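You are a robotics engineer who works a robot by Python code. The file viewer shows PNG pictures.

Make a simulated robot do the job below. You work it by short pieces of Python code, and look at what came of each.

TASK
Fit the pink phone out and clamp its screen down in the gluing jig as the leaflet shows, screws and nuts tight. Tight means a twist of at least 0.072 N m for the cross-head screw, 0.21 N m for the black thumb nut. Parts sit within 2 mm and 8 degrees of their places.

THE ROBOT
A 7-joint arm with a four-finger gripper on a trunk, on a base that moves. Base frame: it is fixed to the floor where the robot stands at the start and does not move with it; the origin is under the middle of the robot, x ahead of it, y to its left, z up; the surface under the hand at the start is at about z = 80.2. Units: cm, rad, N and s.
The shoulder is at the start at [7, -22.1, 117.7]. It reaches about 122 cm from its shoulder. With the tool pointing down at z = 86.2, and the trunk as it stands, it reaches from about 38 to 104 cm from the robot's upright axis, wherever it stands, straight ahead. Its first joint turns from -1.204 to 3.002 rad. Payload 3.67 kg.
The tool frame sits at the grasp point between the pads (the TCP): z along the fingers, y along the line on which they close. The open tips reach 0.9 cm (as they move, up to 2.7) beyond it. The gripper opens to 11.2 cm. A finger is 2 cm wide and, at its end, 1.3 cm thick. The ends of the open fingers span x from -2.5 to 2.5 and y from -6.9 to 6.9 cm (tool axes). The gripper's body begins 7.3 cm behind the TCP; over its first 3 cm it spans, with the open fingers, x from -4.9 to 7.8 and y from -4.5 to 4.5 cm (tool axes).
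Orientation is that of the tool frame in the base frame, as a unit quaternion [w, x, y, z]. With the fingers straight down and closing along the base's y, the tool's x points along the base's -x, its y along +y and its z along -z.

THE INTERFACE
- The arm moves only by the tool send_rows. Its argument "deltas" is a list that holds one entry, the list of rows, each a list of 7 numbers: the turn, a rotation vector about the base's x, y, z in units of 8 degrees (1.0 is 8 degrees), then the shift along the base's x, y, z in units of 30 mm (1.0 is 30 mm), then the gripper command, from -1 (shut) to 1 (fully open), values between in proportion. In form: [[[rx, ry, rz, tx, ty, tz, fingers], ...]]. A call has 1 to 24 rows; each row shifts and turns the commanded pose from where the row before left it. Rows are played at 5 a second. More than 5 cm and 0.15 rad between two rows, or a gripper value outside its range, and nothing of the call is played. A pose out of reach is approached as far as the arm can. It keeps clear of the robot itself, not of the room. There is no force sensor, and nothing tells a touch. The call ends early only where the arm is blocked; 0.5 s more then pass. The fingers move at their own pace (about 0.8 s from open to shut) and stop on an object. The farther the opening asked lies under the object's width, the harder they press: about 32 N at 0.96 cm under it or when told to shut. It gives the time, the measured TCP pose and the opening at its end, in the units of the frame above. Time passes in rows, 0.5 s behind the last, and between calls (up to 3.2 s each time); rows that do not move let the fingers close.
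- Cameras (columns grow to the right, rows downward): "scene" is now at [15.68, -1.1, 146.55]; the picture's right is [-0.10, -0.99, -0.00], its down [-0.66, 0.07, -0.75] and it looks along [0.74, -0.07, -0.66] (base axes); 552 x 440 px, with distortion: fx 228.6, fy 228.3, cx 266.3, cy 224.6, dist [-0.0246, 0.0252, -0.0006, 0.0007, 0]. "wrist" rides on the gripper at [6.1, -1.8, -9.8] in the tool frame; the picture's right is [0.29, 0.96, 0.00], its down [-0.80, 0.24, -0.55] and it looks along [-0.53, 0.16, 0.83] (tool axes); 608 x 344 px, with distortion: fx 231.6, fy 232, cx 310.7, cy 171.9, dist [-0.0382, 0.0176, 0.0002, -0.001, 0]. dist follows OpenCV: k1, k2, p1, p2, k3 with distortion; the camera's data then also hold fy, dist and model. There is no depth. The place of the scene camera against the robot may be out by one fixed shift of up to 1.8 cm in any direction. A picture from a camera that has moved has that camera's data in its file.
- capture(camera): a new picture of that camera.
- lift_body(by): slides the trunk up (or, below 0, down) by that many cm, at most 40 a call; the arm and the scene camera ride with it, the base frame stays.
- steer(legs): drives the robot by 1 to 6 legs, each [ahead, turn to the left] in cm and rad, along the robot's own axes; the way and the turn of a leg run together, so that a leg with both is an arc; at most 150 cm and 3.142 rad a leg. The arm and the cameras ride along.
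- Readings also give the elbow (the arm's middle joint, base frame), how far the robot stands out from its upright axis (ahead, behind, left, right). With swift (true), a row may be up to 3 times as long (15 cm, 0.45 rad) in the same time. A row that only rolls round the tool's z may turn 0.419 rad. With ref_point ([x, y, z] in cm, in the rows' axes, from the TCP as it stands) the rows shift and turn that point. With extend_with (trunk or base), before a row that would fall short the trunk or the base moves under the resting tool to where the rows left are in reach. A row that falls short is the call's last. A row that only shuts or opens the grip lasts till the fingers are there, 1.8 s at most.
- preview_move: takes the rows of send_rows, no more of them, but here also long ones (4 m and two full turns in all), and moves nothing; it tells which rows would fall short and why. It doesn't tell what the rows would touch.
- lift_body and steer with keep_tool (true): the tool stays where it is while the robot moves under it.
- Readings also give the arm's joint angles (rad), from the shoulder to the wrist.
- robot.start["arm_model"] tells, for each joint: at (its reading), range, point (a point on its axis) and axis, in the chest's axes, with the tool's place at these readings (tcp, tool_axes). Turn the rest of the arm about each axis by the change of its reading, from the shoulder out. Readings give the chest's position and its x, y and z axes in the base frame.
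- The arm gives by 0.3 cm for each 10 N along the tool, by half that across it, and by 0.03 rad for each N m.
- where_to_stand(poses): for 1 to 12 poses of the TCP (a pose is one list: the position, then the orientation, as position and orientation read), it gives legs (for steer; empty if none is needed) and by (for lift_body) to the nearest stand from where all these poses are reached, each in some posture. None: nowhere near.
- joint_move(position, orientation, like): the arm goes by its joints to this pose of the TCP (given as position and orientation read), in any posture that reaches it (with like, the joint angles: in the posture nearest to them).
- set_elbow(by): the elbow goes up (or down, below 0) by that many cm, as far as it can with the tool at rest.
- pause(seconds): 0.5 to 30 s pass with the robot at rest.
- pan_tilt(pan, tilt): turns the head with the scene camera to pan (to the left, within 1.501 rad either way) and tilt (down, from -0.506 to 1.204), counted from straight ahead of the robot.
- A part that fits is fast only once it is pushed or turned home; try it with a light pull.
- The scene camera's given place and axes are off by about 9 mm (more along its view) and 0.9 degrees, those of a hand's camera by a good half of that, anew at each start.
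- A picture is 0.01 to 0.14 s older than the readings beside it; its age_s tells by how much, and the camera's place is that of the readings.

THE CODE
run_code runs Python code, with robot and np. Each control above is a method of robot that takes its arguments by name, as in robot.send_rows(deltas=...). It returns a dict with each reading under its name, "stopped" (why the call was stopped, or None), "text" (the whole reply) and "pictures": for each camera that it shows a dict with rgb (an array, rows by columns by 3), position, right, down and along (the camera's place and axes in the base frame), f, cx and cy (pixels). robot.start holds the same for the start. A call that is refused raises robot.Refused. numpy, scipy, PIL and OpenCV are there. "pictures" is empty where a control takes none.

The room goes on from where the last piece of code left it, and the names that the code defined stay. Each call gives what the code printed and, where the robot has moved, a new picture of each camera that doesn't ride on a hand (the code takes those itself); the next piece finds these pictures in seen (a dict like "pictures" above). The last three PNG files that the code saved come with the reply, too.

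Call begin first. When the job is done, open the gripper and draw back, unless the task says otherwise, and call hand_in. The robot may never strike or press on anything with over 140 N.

Request:
begin()

```text
The code runs in /workdir/runs/start0.
clock: 0.0
position: [62.76, 10.85, 108.86]
orientation: [0.001, 0.0, 1.0, 0.0]
grip_width: 11.21
joint angles: [2.187, 0.276, 1.14, 1.852, 2.107, 1.218, -1.794]
elbow: [49.51, -33.09, 145.85]
trunk travel left (down, up): [-62.5, 21.5]
robot x, y, heading: [-0.07, 0.15, 0.001]
stands out: [68.0, 28.0, 30.0, 41.2]
chest position: [0.04, -0.02, 117.65]
chest axes: [[1.0, 0.0, -0.0002], [0.0, 1.0, 0.0002], [0.0002, -0.0002, 1.0]]
head pan, tilt: [-0.099, 0.724]
at 0 s; pictures: scene
```

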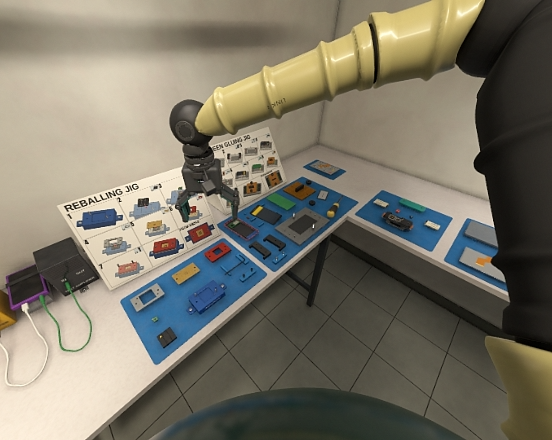

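```python
import os, json
print(os.getcwd())
for k,v in robot.start.items():
    if k!='pictures': print(k, v)
from PIL import Image
r=robot.capture(camera='wrist')
print(r['text'])
p=r['pictures']['wrist']
print({k:v for k,v in p.items() if k!='rgb'})
Image.fromarray(p['rgb']).resize((1216,688),Image.LANCZOS).save('w.png')
s=robot.start['pictures']['scene']
print({k:v for k,v in s.items() if k!='rgb'})
Image.fromarray(s['rgb']).resize((1656,1320),Image.LANCZOS).save('s.png')
```

```text
/workdir/runs/start0
stopped None
text clock: 0.0
position: [62.76, 10.85, 108.86]
orientation: [0.001, 0.0, 1.0, 0.0]
grip_width: 11.21
joint angles: [2.187, 0.276, 1.14, 1.852, 2.107, 1.218, -1.794]
elbow: [49.51, -33.09, 145.85]
trunk travel left (down, up): [-62.5, 21.5]
robot x, y, heading: [-0.07, 0.15, 0.001]
stands out: [68.0, 28.0, 30.0, 41.2]
chest position: [0.04, -0.02, 117.65]
chest axes: [[1.0, 0.0, -0.0002], [0.0, 1.0, 0.0002], [0.0002, -0.0002, 1.0]]
head pan, tilt: [-0.099, 0.724]
clock 0.0
position [62.76, 10.85, 108.86]
orientation [0.001, 0.0, 1.0, 0.0]
grip_width 11.21
joint angles [2.187, 0.276, 1.14, 1.852, 2.107, 1.218, -1.794]
elbow [49.51, -33.09, 145.85]
trunk travel left (down, up) [-62.5, 21.5]
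robot x, y, heading [-0.07, 0.15, 0.001]
stands out [68.0, 28.0, 30.0, 41.2]
chest position [0.04, -0.02, 117.65]
chest axes [[1.0, 0.0, -0.0002], [0.0, 1.0, 0.0002], [0.0002, -0.0002, 1.0]]
head pan, tilt [-0.099, 0.724]
arm_model {'at': [2.18602, 0.27524, 1.13987, 1.85145, 2.10591, 1.21876, -1.79402], 'range': [[-1.15192, 2.96706], [-0.40143, 2.56563], [-2.56563, 2.56563], [0.03491, 2.51327], [-2.86234, 2.86234], [-2.00713, 2.00713], [-3.00197, 3.00197]], 'point': [[6.98, -13.59, 0.01], [6.98, -22.12, 0.01], [19.24, -26.36, 8.68], [49.46, -33.06, 28.18], [55.86, -19.06, 24.64], [62.64, 10.81, 13.38], [62.64, 10.81, 7.88]], 'axis': [[0.0, -1.0, 0.0002], [0.5773, -0.0002, -0.8165], [0.7858, -0.2717, 0.5556], [-0.4318, 0.4022, 0.8073], [0.2078, 0.9154, -0.3448], [-0.9752, 0.2214, -0.0002], [0.0002, 0.0, -1.0]], 'slides': [False, False, False, False, False, False, False], 'tcp': [62.65, 10.81, -8.77], 'tool_axes': [[-1.0, 0.0, -0.0002], [0.0, 1.0, 0.0], [0.0002, 0.0, -1.0]]}
taken
{'position': array([ 56.63,   8.97, 118.67]), 'right': array([-2.890e-01,  9.573e-01,  2.000e-04]), 'down': array([0.797 , 0.2406, 0.5539]), 'along': array([ 0.5302,  0.1603, -0.8326]), 'f': 231.6, 'cx': 310.7, 'cy': 171.9, 'fy': 232.0, 'dist': array([-0.0382,  0.0176,  0.0002, -0.001 ,  0.    ]), 'model': 'radial', 'age_s': 0.074}
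{'position': array([ 15.68,  -1.1 , 146.55]), 'right': array([-9.98e-02, -9.95e-01, -2.00e-04]), 'down': array([-0.6599,  0.0663, -0.7485]), 'along': array([ 0.7447, -0.0745, -0.6632]), 'f': 228.6, 'cx': 266.3, 'cy': 224.6, 'fy': 228.3, 'dist': array([-0.0246,  0.0252, -0.0006,  0.0007,  0.    ]), 'model': 'radial', 'age_s': 0.095}
at 0 s; pictures: w.png, s.png
```

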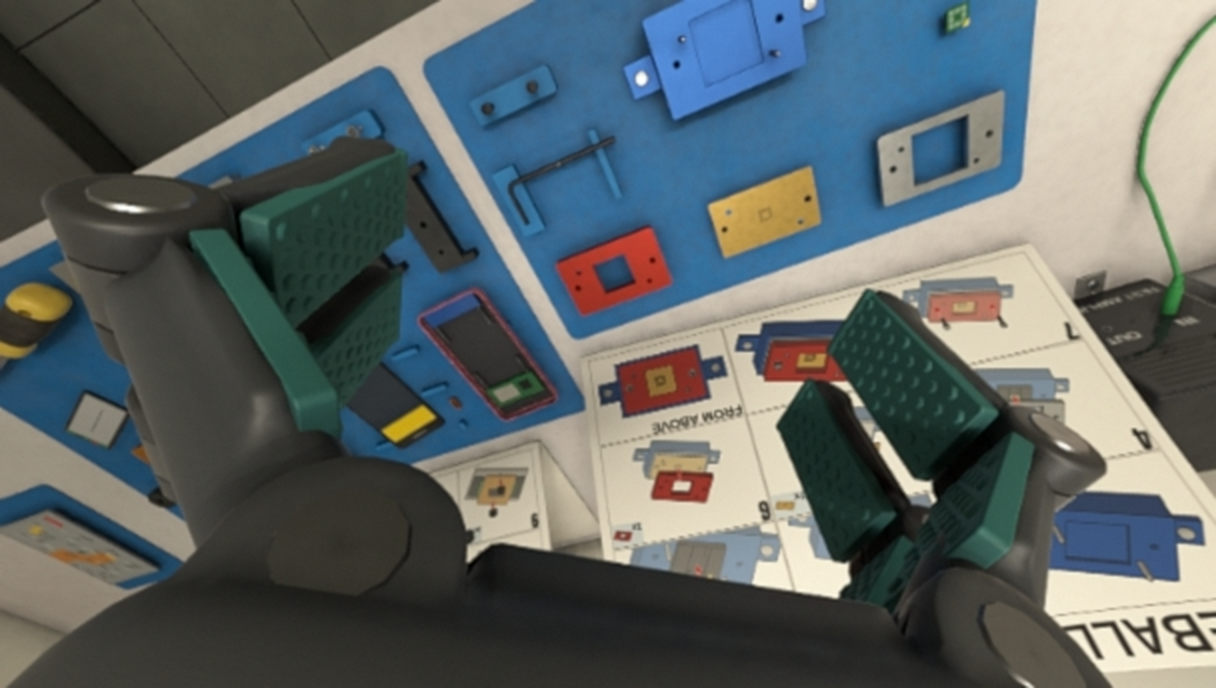

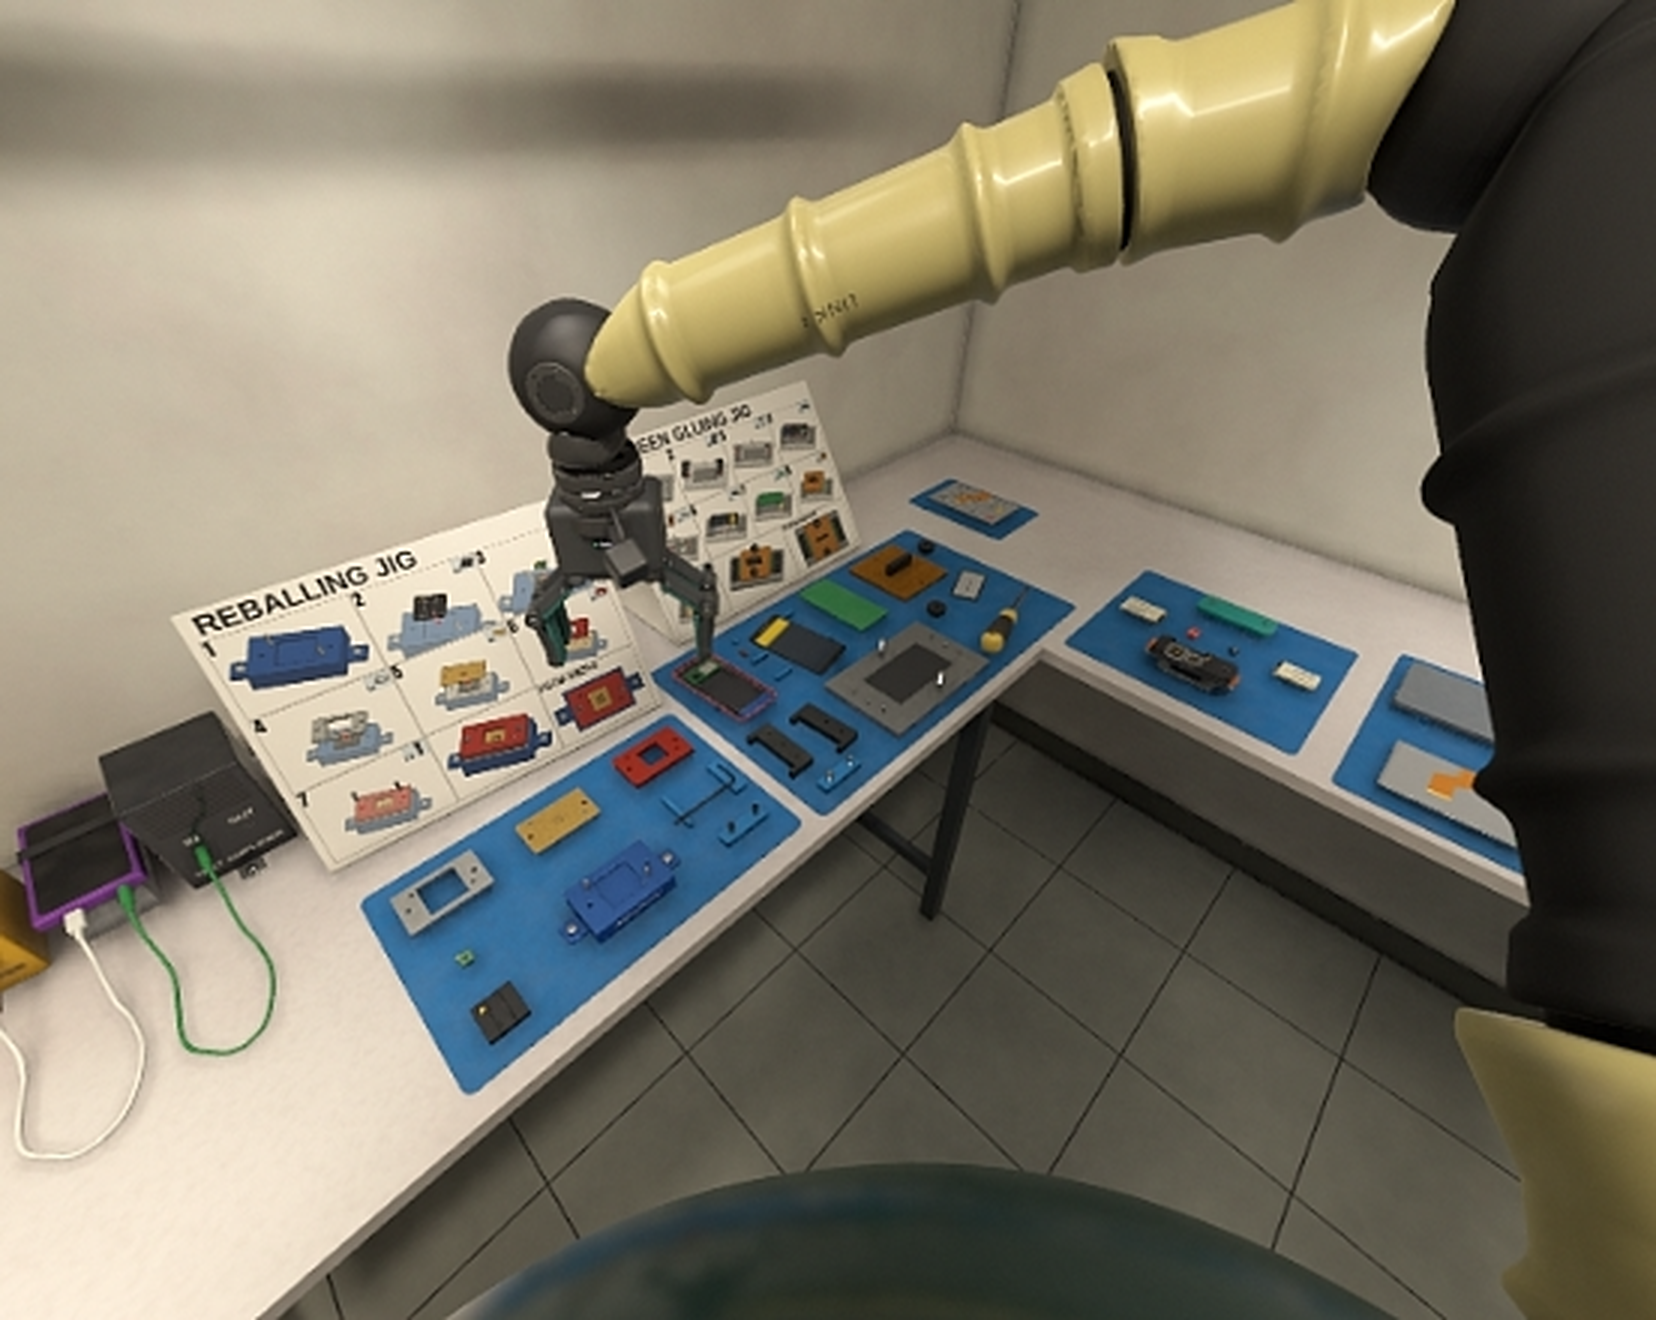

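```python
lib = r'''
import numpy as np, cv2, time
from PIL import Image, ImageDraw
from scipy.spatial.transform import Rotation as Rot
np.set_printoptions(precision=3, suppress=True, linewidth=160)
def Kof(p): return np.array([[p['f'],0,p['cx']],[0,p.get('fy',p['f']),p['cy']],[0,0,1.]])
def Rof(p): return np.array([p['right'],p['down'],p['along']]).T
def ray(p,uv):
    uv=np.array(uv,float).reshape(-1,1,2)
    n=cv2.undistortPointsIter(uv,Kof(p),np.array(p['dist'],float),None,None,(3,50,1e-9)).reshape(-1,2)
    d=np.c_[n,np.ones(len(n))]@Rof(p).T
    return d/np.linalg.norm(d,axis=1)[:,None]
def onz(p,uv,z):
    d=ray(p,uv); o=np.array(p['position'])
    t=(z-o[2])/d[:,2]
    return o+d*t[:,None]
def proj(p,X):
    X=np.array(X,float).reshape(-1,3)
    c=(X-np.array(p['position']))@Rof(p)
    x=c[:,0]/c[:,2]; y=c[:,1]/c[:,2]
    k1,k2,p1,p2,k3=p['dist']; r2=x*x+y*y
    f=1+k1*r2+k2*r2*r2+k3*r2**3
    xd=x*f+2*p1*x*y+p2*(r2+2*x*x); yd=y*f+p1*(r2+2*y*y)+2*p2*x*y
    uv=np.c_[p['f']*xd+p['cx'],p.get('fy',p['f'])*yd+p['cy']]
    uv[(c[:,2]<=0)|(r2>3.5)]=-1e4
    return uv
def q2R(q): return Rot.from_quat([q[1],q[2],q[3],q[0]]).as_matrix()
def R2q(R):
    q=Rot.from_matrix(R).as_quat(); return [float(q[3]),float(q[0]),float(q[1]),float(q[2])]
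'''
open('lib0.py','w').write(lib); exec(lib)
s=robot.start['pictures']['scene']
for n,uv in dict(edge1=(260,1318),edge2=(1030,655),matFL=(820,812),matFR=(1078,606),matBR=(905,530),matBL=(652,666),phone=(725,690),jig=(915,675),leafL=(672,642),leafR=(860,548),edgeR=(1520,910),leg=(975,710)).items():
    print(n,onz(s,np.array(uv)/3-1/3,80.2))
print(onz(s,np.array((930,915))/3,0))
```

```text
edge1 [[26.024 36.052 80.2  ]]
edge2 [[ 91.191 -43.584  80.2  ]]
matFL [[65.394 -8.472 80.2  ]]
matFR [[102.634 -55.909  80.2  ]]
matBR [[129.895 -32.792  80.2  ]]
matBL [[94.333 13.069 80.2  ]]
phone [[87.998  2.385 80.2  ]]
jig [[ 88.458 -25.254  80.2  ]]
leafL [[99.764 10.336 80.2  ]]
leafR [[124.227 -23.109  80.2  ]]
edgeR [[ 45.677 -79.63   80.2  ]]
leg [[ 80.461 -31.865  80.2  ]]
[[ 93.438 -39.296   0.   ]]
at 0 s; pictures: none, as the robot has not moved
```

```python
ims=[]
for pan,tilt in [(-0.9,1.0),(-1.45,1.1),(0.7,1.1)]:
    r=robot.pan_tilt(pan=pan,tilt=tilt)
    p=r['pictures'].get('scene') or robot.capture(camera='scene')['pictures']['scene']
    ims.append(p['rgb'])
Image.fromarray(np.hstack(ims)).save('a.png')
print(r['text'])
r=robot.pan_tilt(pan=-0.3,tilt=0.7)
```

```text
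clock: 5.3
position: [62.76, 10.85, 108.86]
orientation: [0.001, 0.0, 1.0, 0.0]
grip_width: 11.21
joint angles: [2.187, 0.276, 1.14, 1.852, 2.107, 1.218, -1.794]
elbow: [49.51, -33.09, 145.85]
trunk travel left (down, up): [-62.5, 21.5]
robot x, y, heading: [-0.07, 0.15, 0.001]
stands out: [68.0, 28.0, 30.0, 41.2]
chest position: [0.04, -0.02, 117.65]
chest axes: [[1.0, 0.0, -0.0002], [0.0, 1.0, 0.0002], [0.0002, -0.0002, 1.0]]
head pan, tilt: [0.698, 1.098]
at 7 s; pictures: scene, a.png
```

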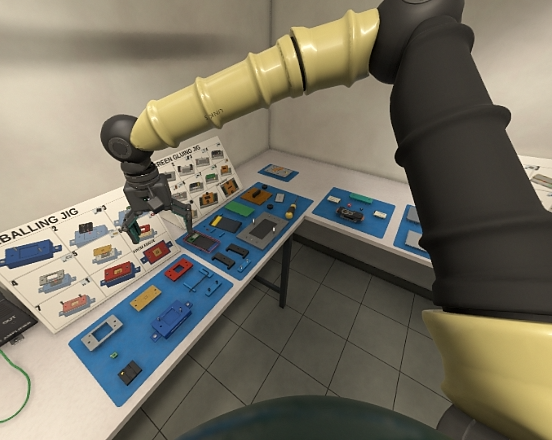

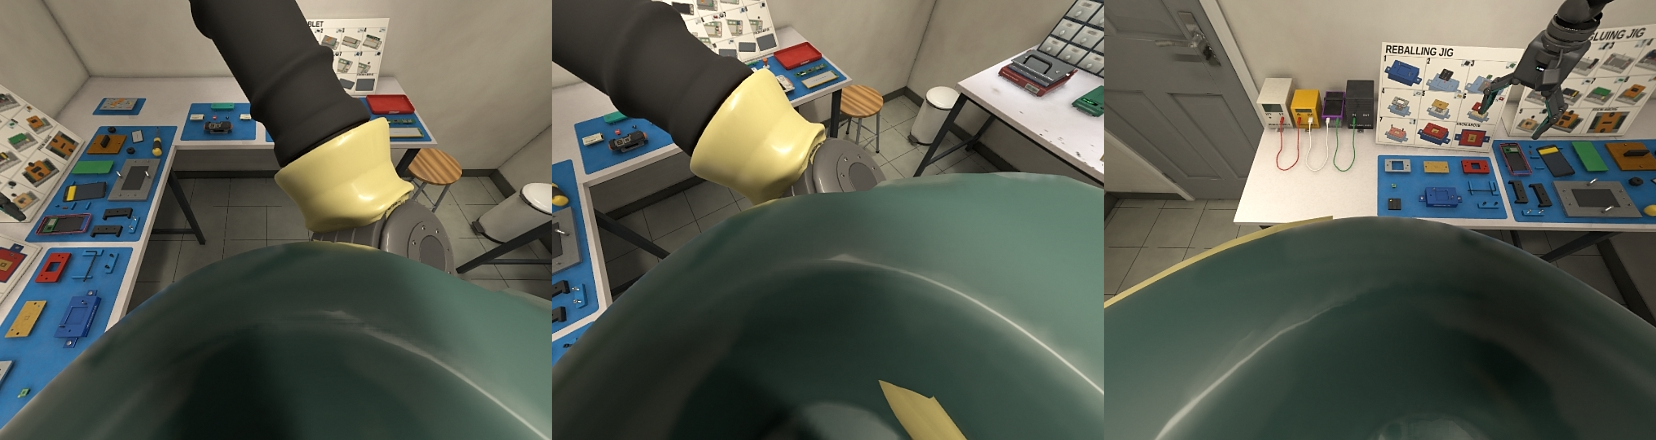

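```python
r=robot.steer(legs=[[0,-0.885],[48,0]])
print(r['text'])
r=robot.steer(legs=[[0,1.571]])
print(r['text'])
r=robot.pan_tilt(pan=-0.35,tilt=0.75)
p=robot.capture(camera='scene')['pictures']['scene']
Image.fromarray(p['rgb']).resize((1656,1320),Image.LANCZOS).save('s.png')
```

```text
clock: 12.3
position: [78.92, -79.07, 109.02]
orientation: [0.001, 0.427, 0.904, 0.0]
grip_width: 11.21
joint angles: [2.185, 0.276, 1.141, 1.852, 2.107, 1.22, -1.794]
elbow: [36.88, -96.91, 146.02]
trunk travel left (down, up): [-62.5, 21.5]
robot x, y, heading: [30.99, -37.61, -0.884]
stands out: [67.8, 28.0, 30.0, 41.3]
chest position: [30.92, -37.52, 117.59]
chest axes: [[0.6339, -0.7734, 0.001], [0.7734, 0.6339, 0.0002], [-0.0008, 0.0006, 1.0]]
head pan, tilt: [-0.298, 0.7]
clock: 16.4
position: [72.16, 10.69, 108.74]
orientation: [0.0, -0.34, 0.94, 0.001]
grip_width: 11.21
joint angles: [2.185, 0.276, 1.141, 1.852, 2.105, 1.22, -1.792]
elbow: [89.95, -31.28, 146.18]
trunk travel left (down, up): [-62.5, 21.5]
robot x, y, heading: [30.91, -37.7, 0.694]
stands out: [68.0, 28.0, 30.0, 41.2]
chest position: [30.94, -37.49, 117.74]
chest axes: [[0.7695, 0.6387, -0.0003], [-0.6387, 0.7695, -0.0001], [0.0002, 0.0003, 1.0]]
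head pan, tilt: [-0.298, 0.7]
at 17 s; pictures: scene, s.png
```

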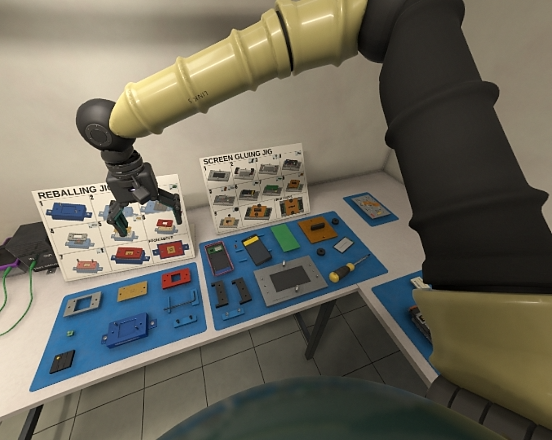

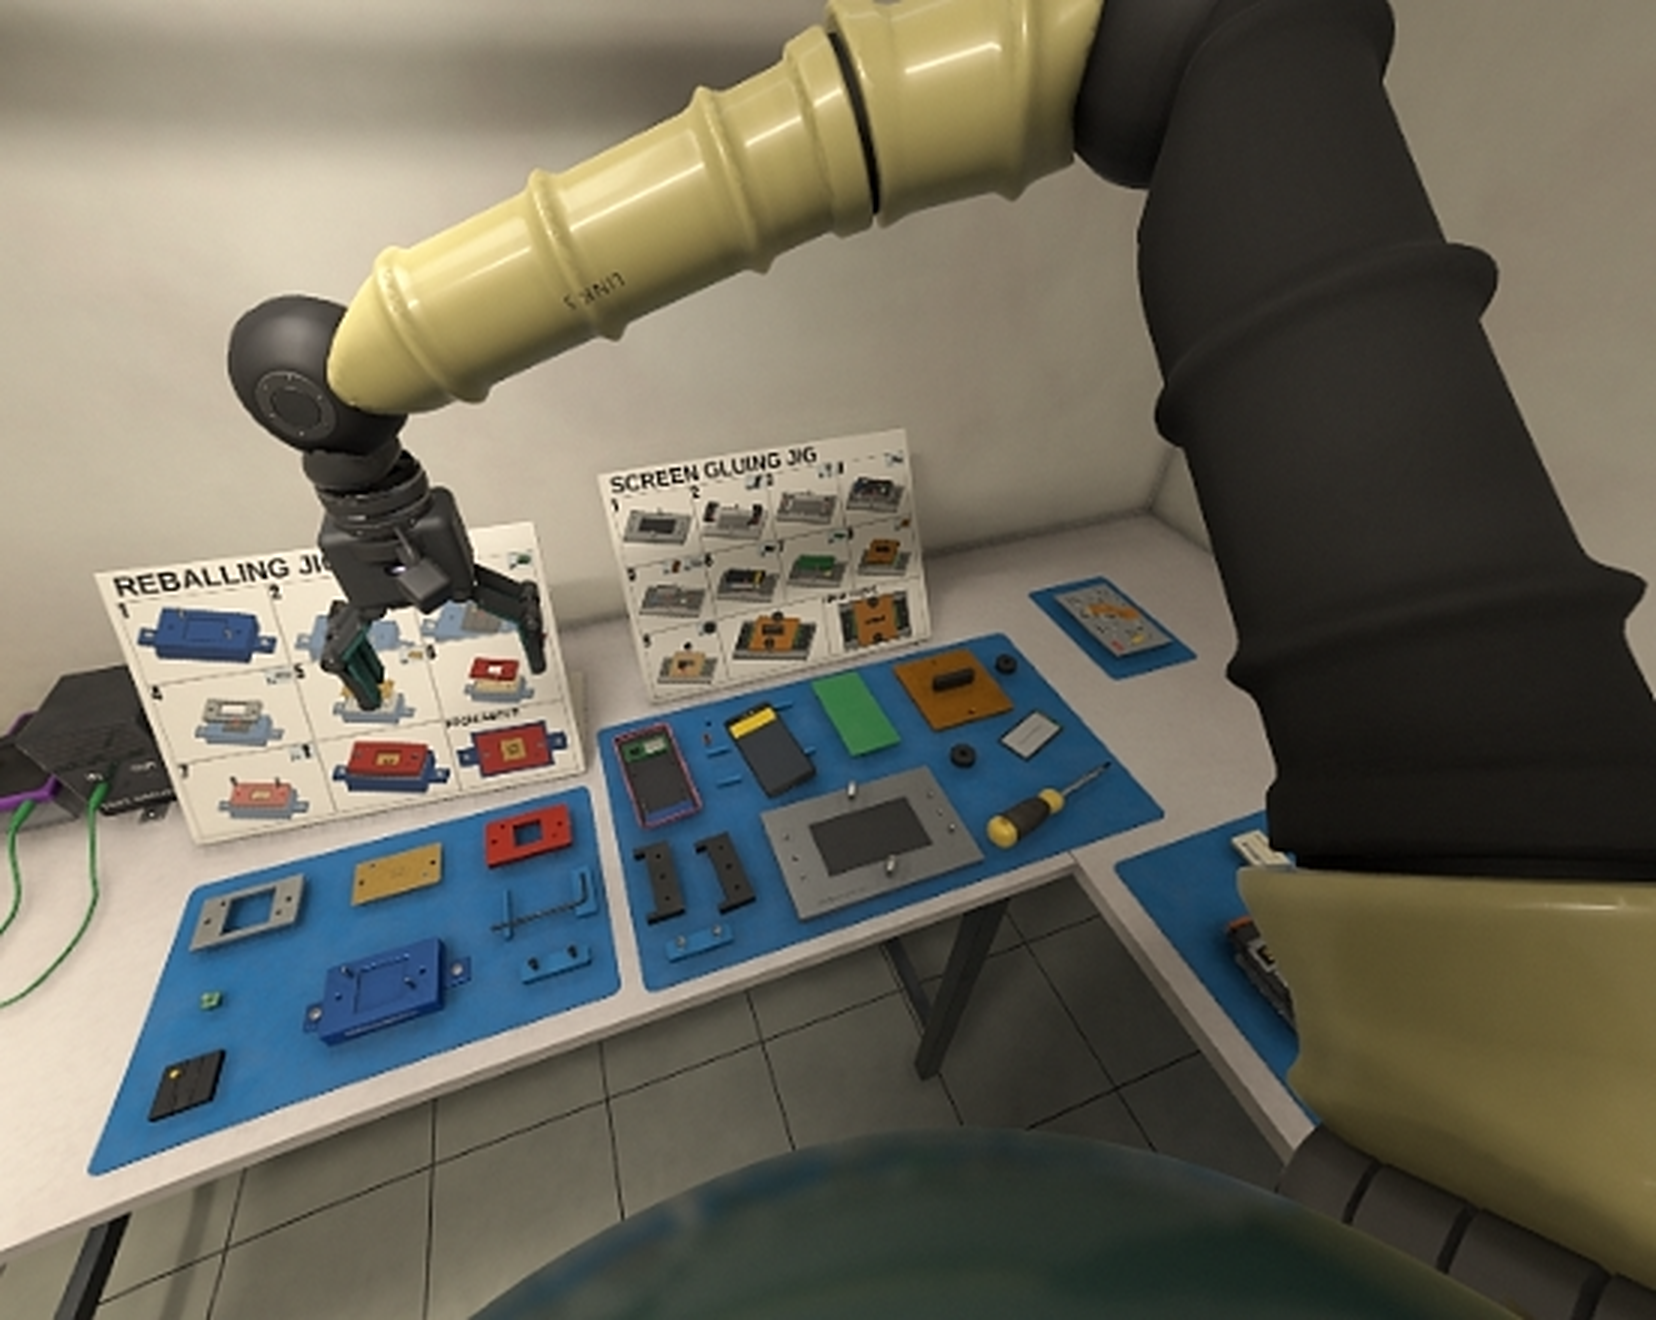

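```python
lib = r'''
import pickle, os
AW=-0.885
RW=Rot.from_euler('z',AW).as_matrix()   # W -> base
R0=np.array([[0,-1,0],[-1,0,0],[0,0,-1.]]).T
def Rz(a): return Rot.from_euler('z',a,degrees=True).as_matrix()
def Rx(a): return Rot.from_euler('x',a,degrees=True).as_matrix()
def Ry(a): return Rot.from_euler('y',a,degrees=True).as_matrix()
def TR(yaw=0,tilt=0,roll=0): return Rz(yaw)@Rx(tilt)@Ry(roll)@R0
class S: pass
if 'st' not in globals():
    st=S(); st.g=1.0; st.pics={}; st.n=0; st.log=[]
def toW(p):
    q=dict(p)
    for k in ('position','right','down','along'): q[k]=RW.T@np.array(p[k],float)
    return q
def upd(r):
    if 'position' in r:
        st.p=RW.T@np.array(r['position'],float); st.R=RW.T@q2R(r['orientation']); st.w=r['grip_width']; st.j=np.array(r['joint angles']); st.r=r
    return r
def sync(): st.cp=st.p.copy(); st.cR=st.R.copy()
def ypr(R):
    M=R@R0.T
    return Rot.from_matrix(M).as_euler('ZXY',degrees=True)
def show(tag=''):
    e=Rot.from_matrix(st.R@st.cR.T).as_rotvec()*57.3
    print(tag,'p',st.p,'err',st.p-st.cp,'ypr',ypr(st.R).round(1),'rerr',e.round(2),'w',st.w,'j',st.j.round(2),'t',st.r.get('clock'), 'STOP '+str(st.r['stopped']) if st.r.get('stopped') else '')
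def gcmd(w): return float(np.clip(w/11.2*2-1,-1,1))
def mkrows(p0,Ra,p1,Rb,g,v,wv):
    rv=Rot.from_matrix(Rb@Ra.T).as_rotvec(); dp=p1-p0
    n=int(max(1,np.ceil(np.linalg.norm(dp)/v-1e-6),np.ceil(np.linalg.norm(rv)/np.radians(wv)-1e-6)))
    row=list(RW@rv/n/np.radians(8))+list(RW@dp/n/3.0)+[g]
    return [[float(x) for x in row] for _ in range(n)]
def play(rows,**kw):
    for i in range(0,len(rows),24):
        r=upd(robot.send_rows(deltas=[rows[i:i+24]],**kw))
        if r['stopped']:
            print('STOPPED:',r['stopped']); return False
    return True
def go(p=None,R=None,w=None,v=3.0,wv=8.0,hold=0,d=None,q=False):
    if w is not None: st.g=gcmd(w)
    p1=st.cp.copy() if p is None else np.array(p,float)
    if d is not None: p1=p1+np.array(d,float)
    R1=st.cR.copy() if R is None else R
    rows=mkrows(st.cp,st.cR,p1,R1,st.g,v,wv)+[[0,0,0,0,0,0,st.g]]*hold
    ok=play(rows)
    if ok: st.cp=p1; st.cR=R1
    else: sync()
    if not q or not ok: show()
    if not ok: raise RuntimeError('stopped')
    return ok
def prev(p,R,v=3.0,wv=8.0):
    rows=mkrows(st.cp,st.cR,np.array(p,float),R,st.g,v,wv)
    if len(rows)>24:
        k=len(rows)/24; rows=[[x*k for x in rows[0][:6]]+[st.g]]*24
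    r=robot.preview_move(deltas=[rows]); print(r['text']); return r
def cap(name=None,cam='wrist'):
    r=robot.capture(camera=cam); p=toW(r['pictures'][cam])
    p['tp']=st.p.copy(); p['tR']=st.R.copy(); p['w']=st.w; p['cam']=cam; p['cp']=st.cp.copy(); p['cR']=st.cR.copy(); p['j']=st.j.copy()
    st.n+=1; name=name or 'p%d'%st.n
    st.pics[name]=p
    os.makedirs('pk',exist_ok=True); pickle.dump(p,open('pk/%s.pk'%name,'wb'))
    return p
def save(p,fn='w.png',s=2,flip=False):
    a=p['rgb'] if isinstance(p,dict) else p
    if flip: a=a[::-1,::-1]
    Image.fromarray(np.ascontiguousarray(a)).resize((int(a.shape[1]*s),int(a.shape[0]*s)),Image.BICUBIC).save(fn)
CAMP=np.array([6.13,-1.88,-9.81]); CAMA=np.array([-0.5302,0.1603,0.8326])
def lookpose(T,R,d): return np.array(T,float)-R@(CAMP+CAMA*d)
def warp(p,O,A,B,wd,ht,s,interp=cv2.INTER_CUBIC):
    # plane: O top-left, A right unit, B down unit, size in cm, s px/cm
    xs=(np.arange(int(wd*s))+.5)/s; ys=(np.arange(int(ht*s))+.5)/s
    X=np.array(O,float)+xs[None,:,None]*np.array(A,float)+ys[:,None,None]*np.array(B,float)
    uv=proj(p,X.reshape(-1,3)).reshape(len(ys),len(xs),2).astype(np.float32)
    return cv2.remap(p['rgb'],uv[...,0],uv[...,1],interp)
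def ortho(p,x0,x1,y0,y1,z,s=30,grid=1,gain=1.0,marks=None,lines=None):
    a=warp(p,(x0,y1,z),(1,0,0),(0,-1,0),x1-x0,y1-y0,s)
    if gain!=1: a=(255*(a/255.)**(1/gain)).astype(np.uint8)
    im=Image.fromarray(a); dr=ImageDraw.Draw(im,'RGBA')
    if grid:
        for x in np.arange(np.ceil(x0/grid)*grid,x1,grid):
            dr.line([((x-x0)*s,0),((x-x0)*s,im.size[1])],fill=(255,255,255,45)); dr.text(((x-x0)*s+2,2),'%g'%round(x,2),fill=(255,255,0,255))
        for y in np.arange(np.ceil(y0/grid)*grid,y1,grid):
            dr.line([(0,(y1-y)*s),(im.size[0],(y1-y)*s)],fill=(255,255,255,45)); dr.text((2,(y1-y)*s+1),'%g'%round(y,2),fill=(255,255,0,255))
    for m in (marks or []):
        cx,cy=(m[0]-x0)*s,(y1-m[1])*s
        dr.line([(cx-6,cy),(cx+6,cy)],fill=(255,0,0,255)); dr.line([(cx,cy-6),(cx,cy+6)],fill=(255,0,0,255))
    for L in (lines or []):
        dr.line([((a[0]-x0)*s,(y1-a[1])*s) for a in L],fill=(255,0,0,200))
    return im
def hcat(ims):
    ims=[np.array(i) for i in ims]; h=max(i.shape[0] for i in ims)
    return Image.fromarray(np.hstack([np.pad(i,((0,h-i.shape[0]),(0,4),(0,0))) for i in ims]))
def vcat(ims):
    ims=[np.array(i) for i in ims]; w=max(i.shape[1] for i in ims)
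    return Image.fromarray(np.vstack([np.pad(i,((0,4),(0,w-i.shape[1]),(0,0))) for i in ims]))
'''
open('lib1.py','w').write(lib); exec(lib)
upd(r); sync(); show()
p=cap('s1','scene')
print(onz(p,np.array([(655,702),(930,640)])/3-1/3,80.2))
for uv in [(598,476),(905,430)]:
    d=ray(p,np.array(uv)/3-1/3)[0]; 
    for y in (88,92,96,100): print(p['position']+d*(y-p['position'][1])/d[1])
ortho(p,40,115,38,88,80.2,s=18,grid=5).save('o.png')
```

```text
p [ 37.507  62.652 108.96 ] err [0. 0. 0.] ypr [0.3 0.  0. ] rerr [0. 0. 0.] w 11.21 j [ 2.18  0.28  1.14  1.85  2.11  1.22 -1.79] t 17.4 
[[56.031 83.292 80.2  ]
 [97.266 82.288 80.2  ]]
[ 55.133  88.    111.204]
[ 55.288  92.    109.281]
[ 55.442  96.    107.358]
[ 55.597 100.    105.436]
[ 92.409  88.    110.893]
[ 94.607  92.    108.953]
[ 96.805  96.    107.014]
[ 99.003 100.    105.074]
at 17 s; pictures: o.png
```

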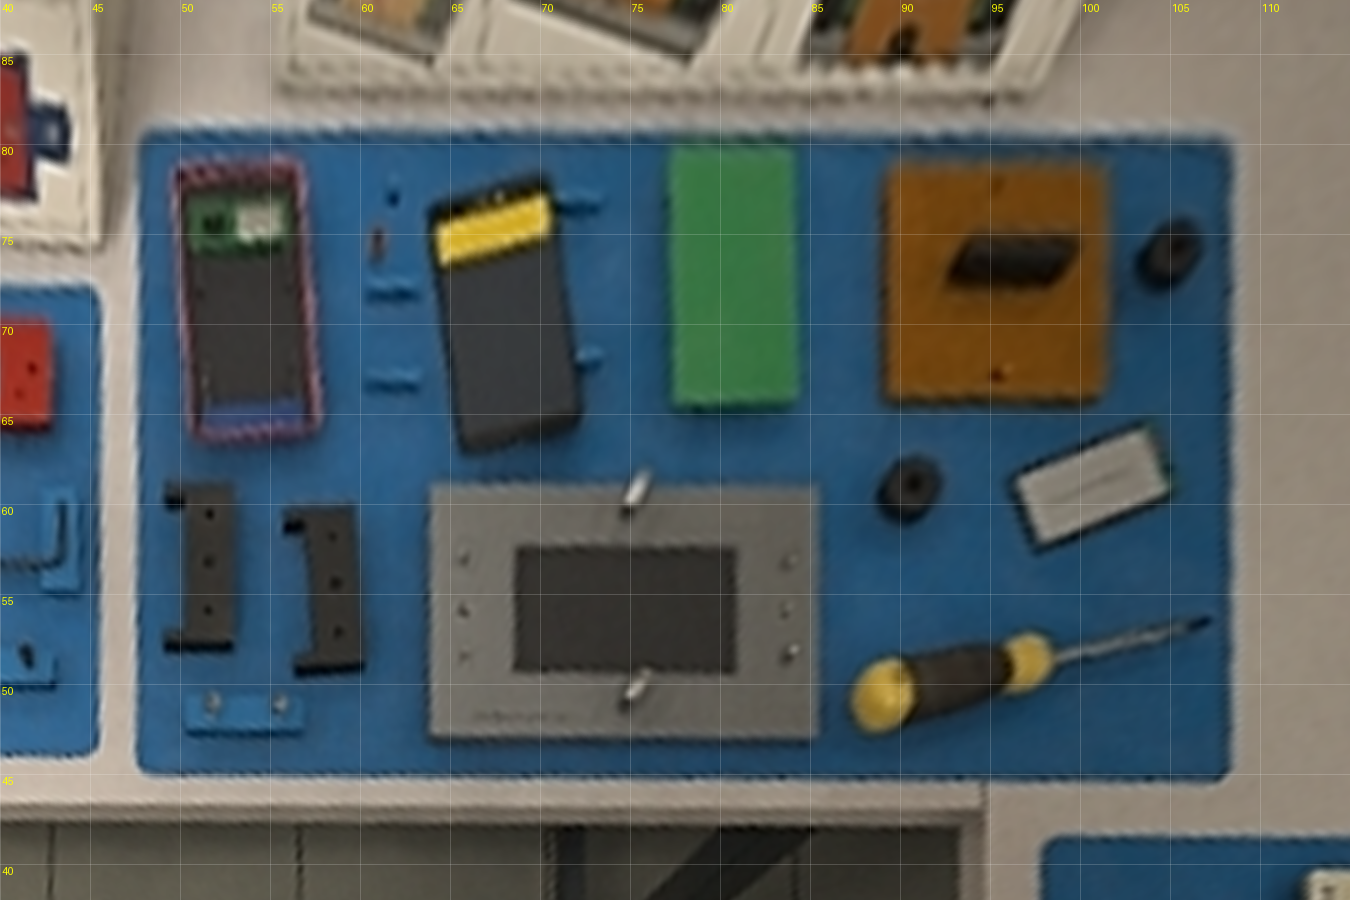

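```python
R=TR(-10,32)
P=lookpose((76.5,89.5,93.5),R,30); print(P)
prev(P+[0,0,6],R)
go(P+[0,0,6],R)
go(P,hold=1)
p=cap('L0'); save(p,flip=True,s=2.5)
```

```text
[ 76.549  72.911 101.183]
every row is in reach
 p [ 76.474  72.928 107.22 ] err [-0.075  0.017  0.037] ypr [-9.8 31.8  0. ] rerr [-0.18  0.05  0.23] w 11.21 j [ 2.41  0.9   0.73  2.13  1.35  1.04 -1.75] t 21.4 
 p [ 76.465  72.806 101.11 ] err [-0.084 -0.105 -0.073] ypr [-9.8 31.8  0. ] rerr [-0.18  0.05  0.23] w 11.21 j [ 2.32  0.89  0.7   2.15  1.22  1.   -1.66] t 22.5
at 22 s; pictures: scene, w.png
```

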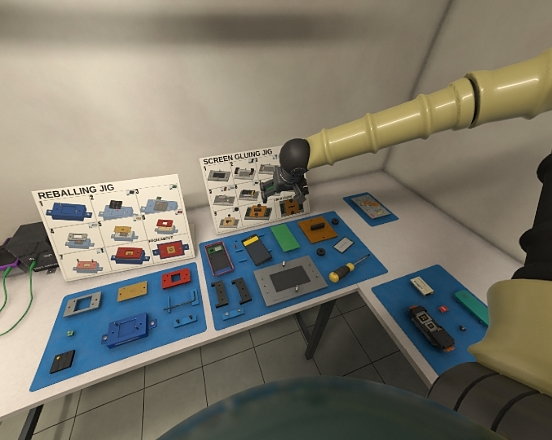

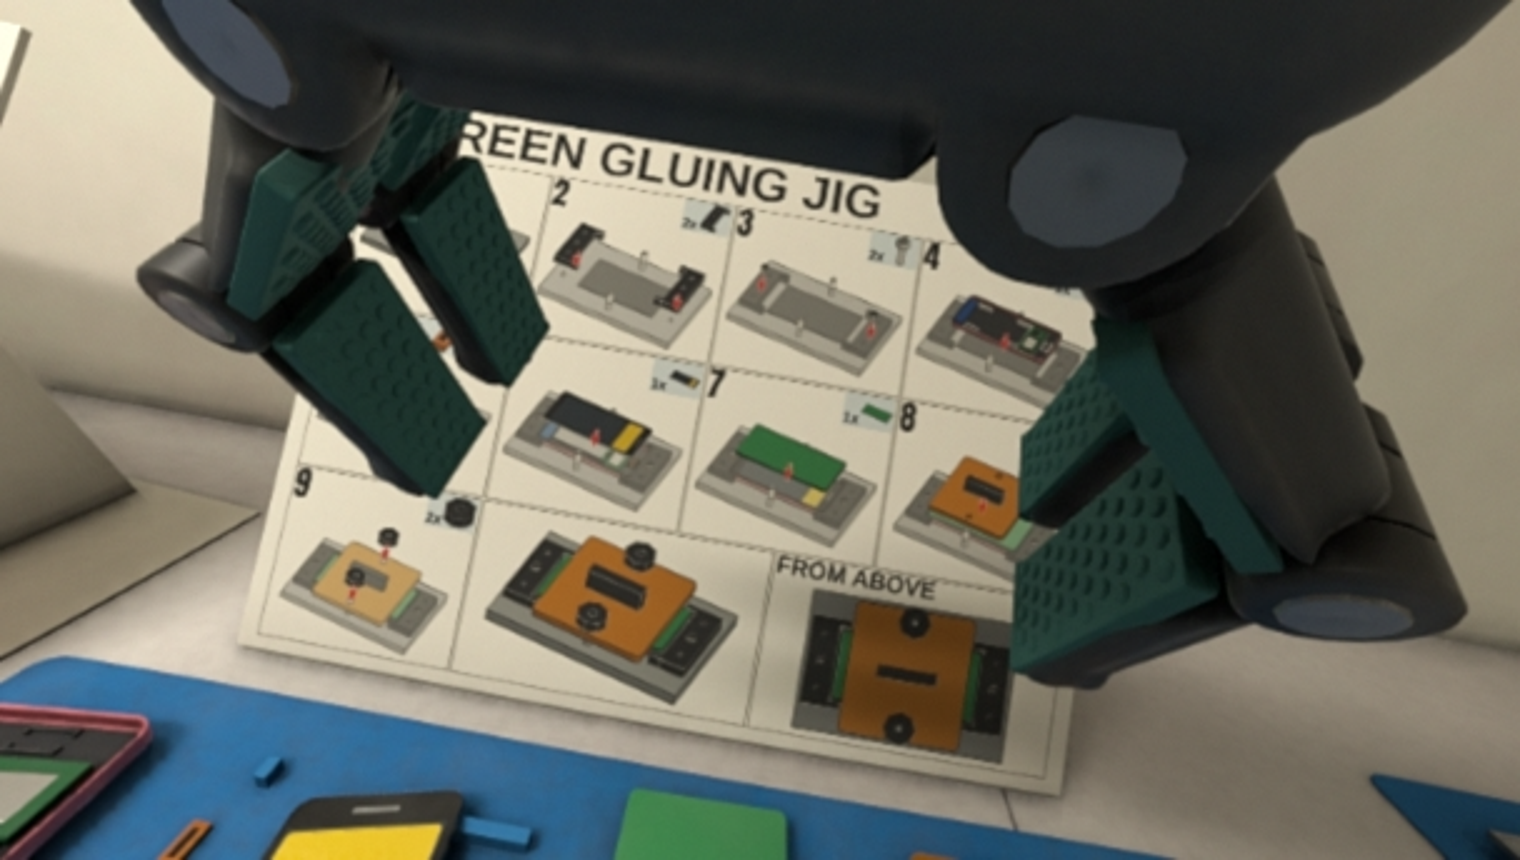

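```python
p=st.pics['L0']
def unflip(uv,s): 
    uv=np.array(uv,float).reshape(-1,2); return np.array([607,343])-((uv+.5)/s-.5)
print(onz(p,unflip([(238,645),(1060,795)],2.5),80.2))
LO=np.array([55.6,83.0,80.2]); LU=np.array([0,0.44,0.898]); LA=np.array([1,0,0.])
def leaf(a,b): return LO+LA*a+LU*b
R=TR(-10,32)
ims=[]
for n,(a,b) in dict(L1=(7,21),L2=(16,21),L3=(26,21),L4=(36,21)).items():
    go(lookpose(leaf(a,b),R,19.5),R,hold=1)
    p=cap(n)
    ims.append(warp(p,leaf(a-7,b+6),LA,-LU,14,11,50))
vcat([hcat(ims[:2]),hcat(ims[2:])]).save('a.png')
```

```text
[[53.055 81.786 80.2  ]
 [95.161 81.671 80.2  ]]
 p [ 62.493  84.976 102.28 ] err [-0.123 -0.18   0.003] ypr [-9.8 32.1 -0.2] rerr [ 0.12 -0.17  0.1 ] w 11.21 j [ 2.16  0.55  0.84  1.82  1.37  0.97 -1.65] t 25.3 
 p [ 71.345  85.071 102.15 ] err [-0.271 -0.084 -0.127] ypr [-9.8 32.1 -0.2] rerr [ 0.12 -0.17  0.1 ] w 11.21 j [ 2.19  0.68  0.79  1.84  1.35  0.94 -1.76] t 27.1 
 p [ 81.371  85.15  102.12 ] err [-0.245 -0.006 -0.157] ypr [-9.8 32.1 -0.2] rerr [ 0.12 -0.17  0.1 ] w 11.21 j [ 2.22  0.83  0.74  1.83  1.36  0.91 -1.92] t 28.5 
 p [ 91.516  85.041 102.26 ] err [-0.1   -0.115 -0.017] ypr [-9.8 32.1 -0.2] rerr [ 0.12 -0.17  0.1 ] w 11.21 j [ 2.27  0.96  0.68  1.78  1.4   0.87 -2.12] t 29.8
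at 30 s; pictures: scene, a.png
```

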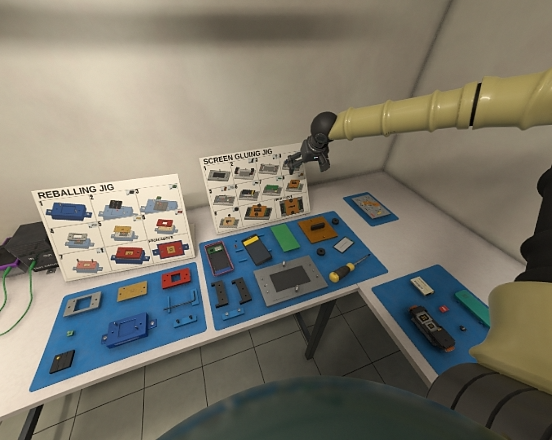

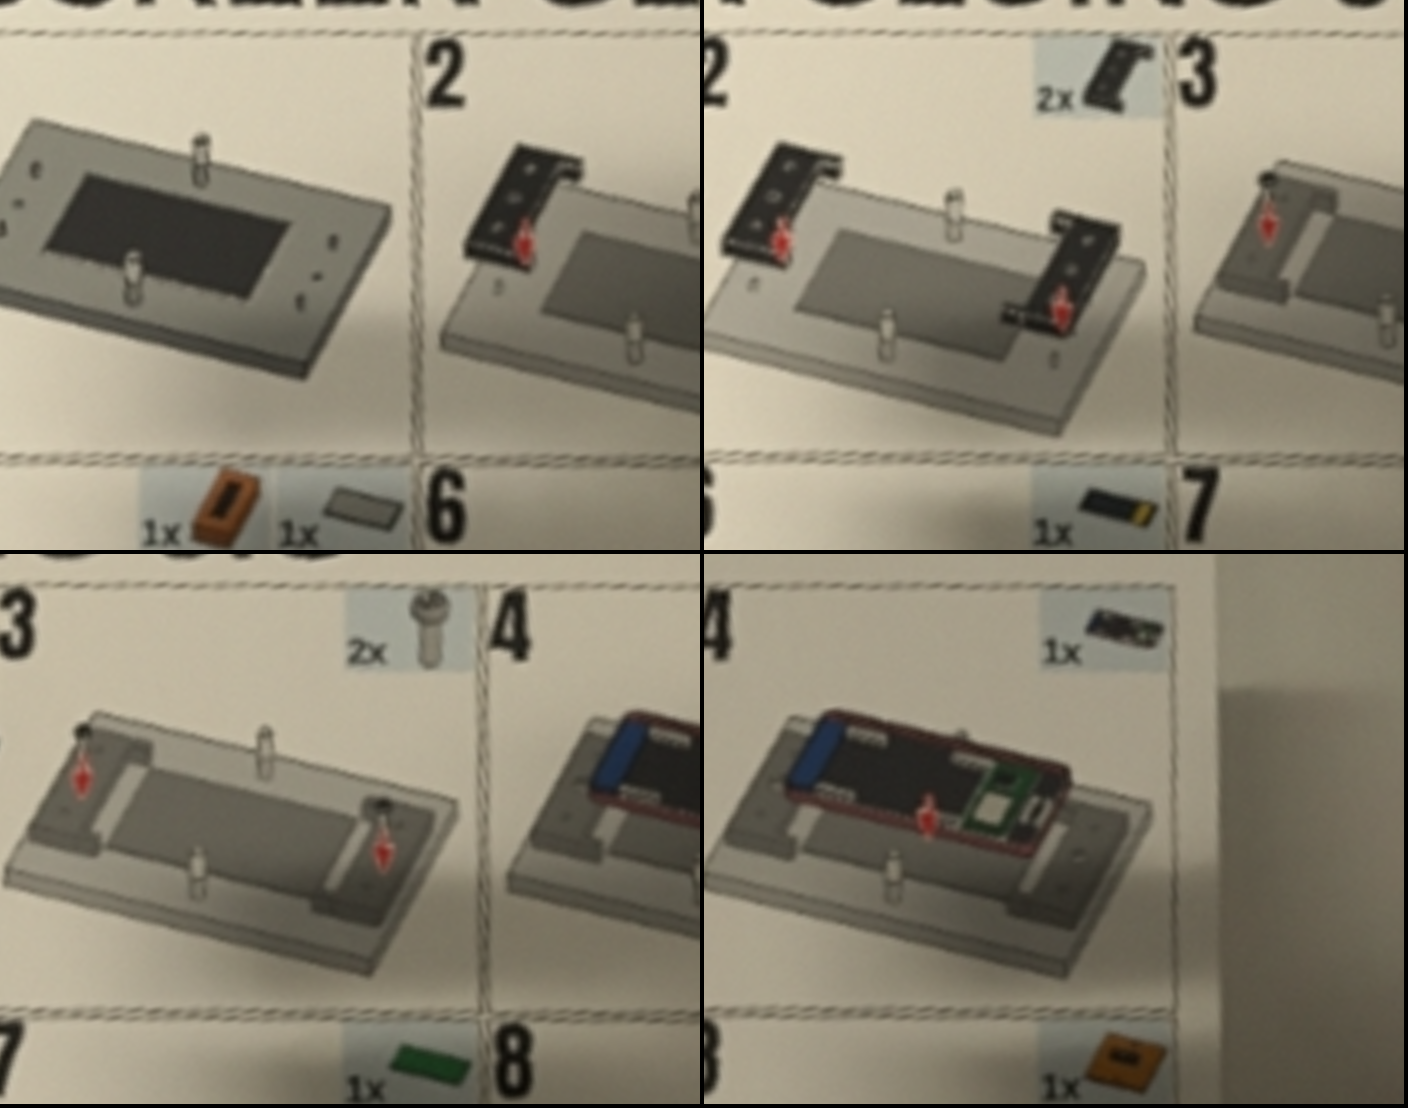

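```python
LO=np.array([53.1,82.0,80.2])
ims=[]
for n,(a,b) in dict(L8=(36,13.3),L7=(26,13.3),L6=(16,13.3),L5=(6.3,13.3)).items():
    go(lookpose(leaf(a,b),R,18.5),R,hold=1)
    p=cap(n)
    ims.insert(0,warp(p,leaf(a-6,b+5),LA,-LU,12,10,60))
vcat([hcat(ims[:2]),hcat(ims[2:])]).save('a.png')
save(p,flip=True,s=2.5)
```

```text
p [88.845 81.682 94.84 ] err [-0.267  0.01  -0.097] ypr [-9.8 32.1 -0.2] rerr [ 0.12 -0.17  0.1 ] w 11.21 j [ 2.2   0.97  0.66  1.88  1.22  0.84 -1.93] t 31.1 
 p [78.874 81.624 94.97 ] err [-0.239 -0.048  0.033] ypr [-10.   32.2  -0.5] rerr [ 0.08 -0.45 -0.24] w 11.21 j [ 2.14  0.83  0.72  1.92  1.18  0.89 -1.73] t 32.3 
 p [68.931 81.632 95.   ] err [-0.181 -0.04   0.063] ypr [-9.9 32.1 -0.3] rerr [ 0.06 -0.23 -0.07] w 11.21 j [ 2.11  0.67  0.78  1.93  1.19  0.94 -1.57] t 33.7 
 p [59.258 81.86  94.81 ] err [-0.154  0.187 -0.127] ypr [-9.9 32.1 -0.3] rerr [ 0.06 -0.23 -0.07] w 11.21 j [ 2.06  0.51  0.86  1.89  1.21  1.   -1.46] t 35.1
at 35 s; pictures: scene, a.png, w.png
```

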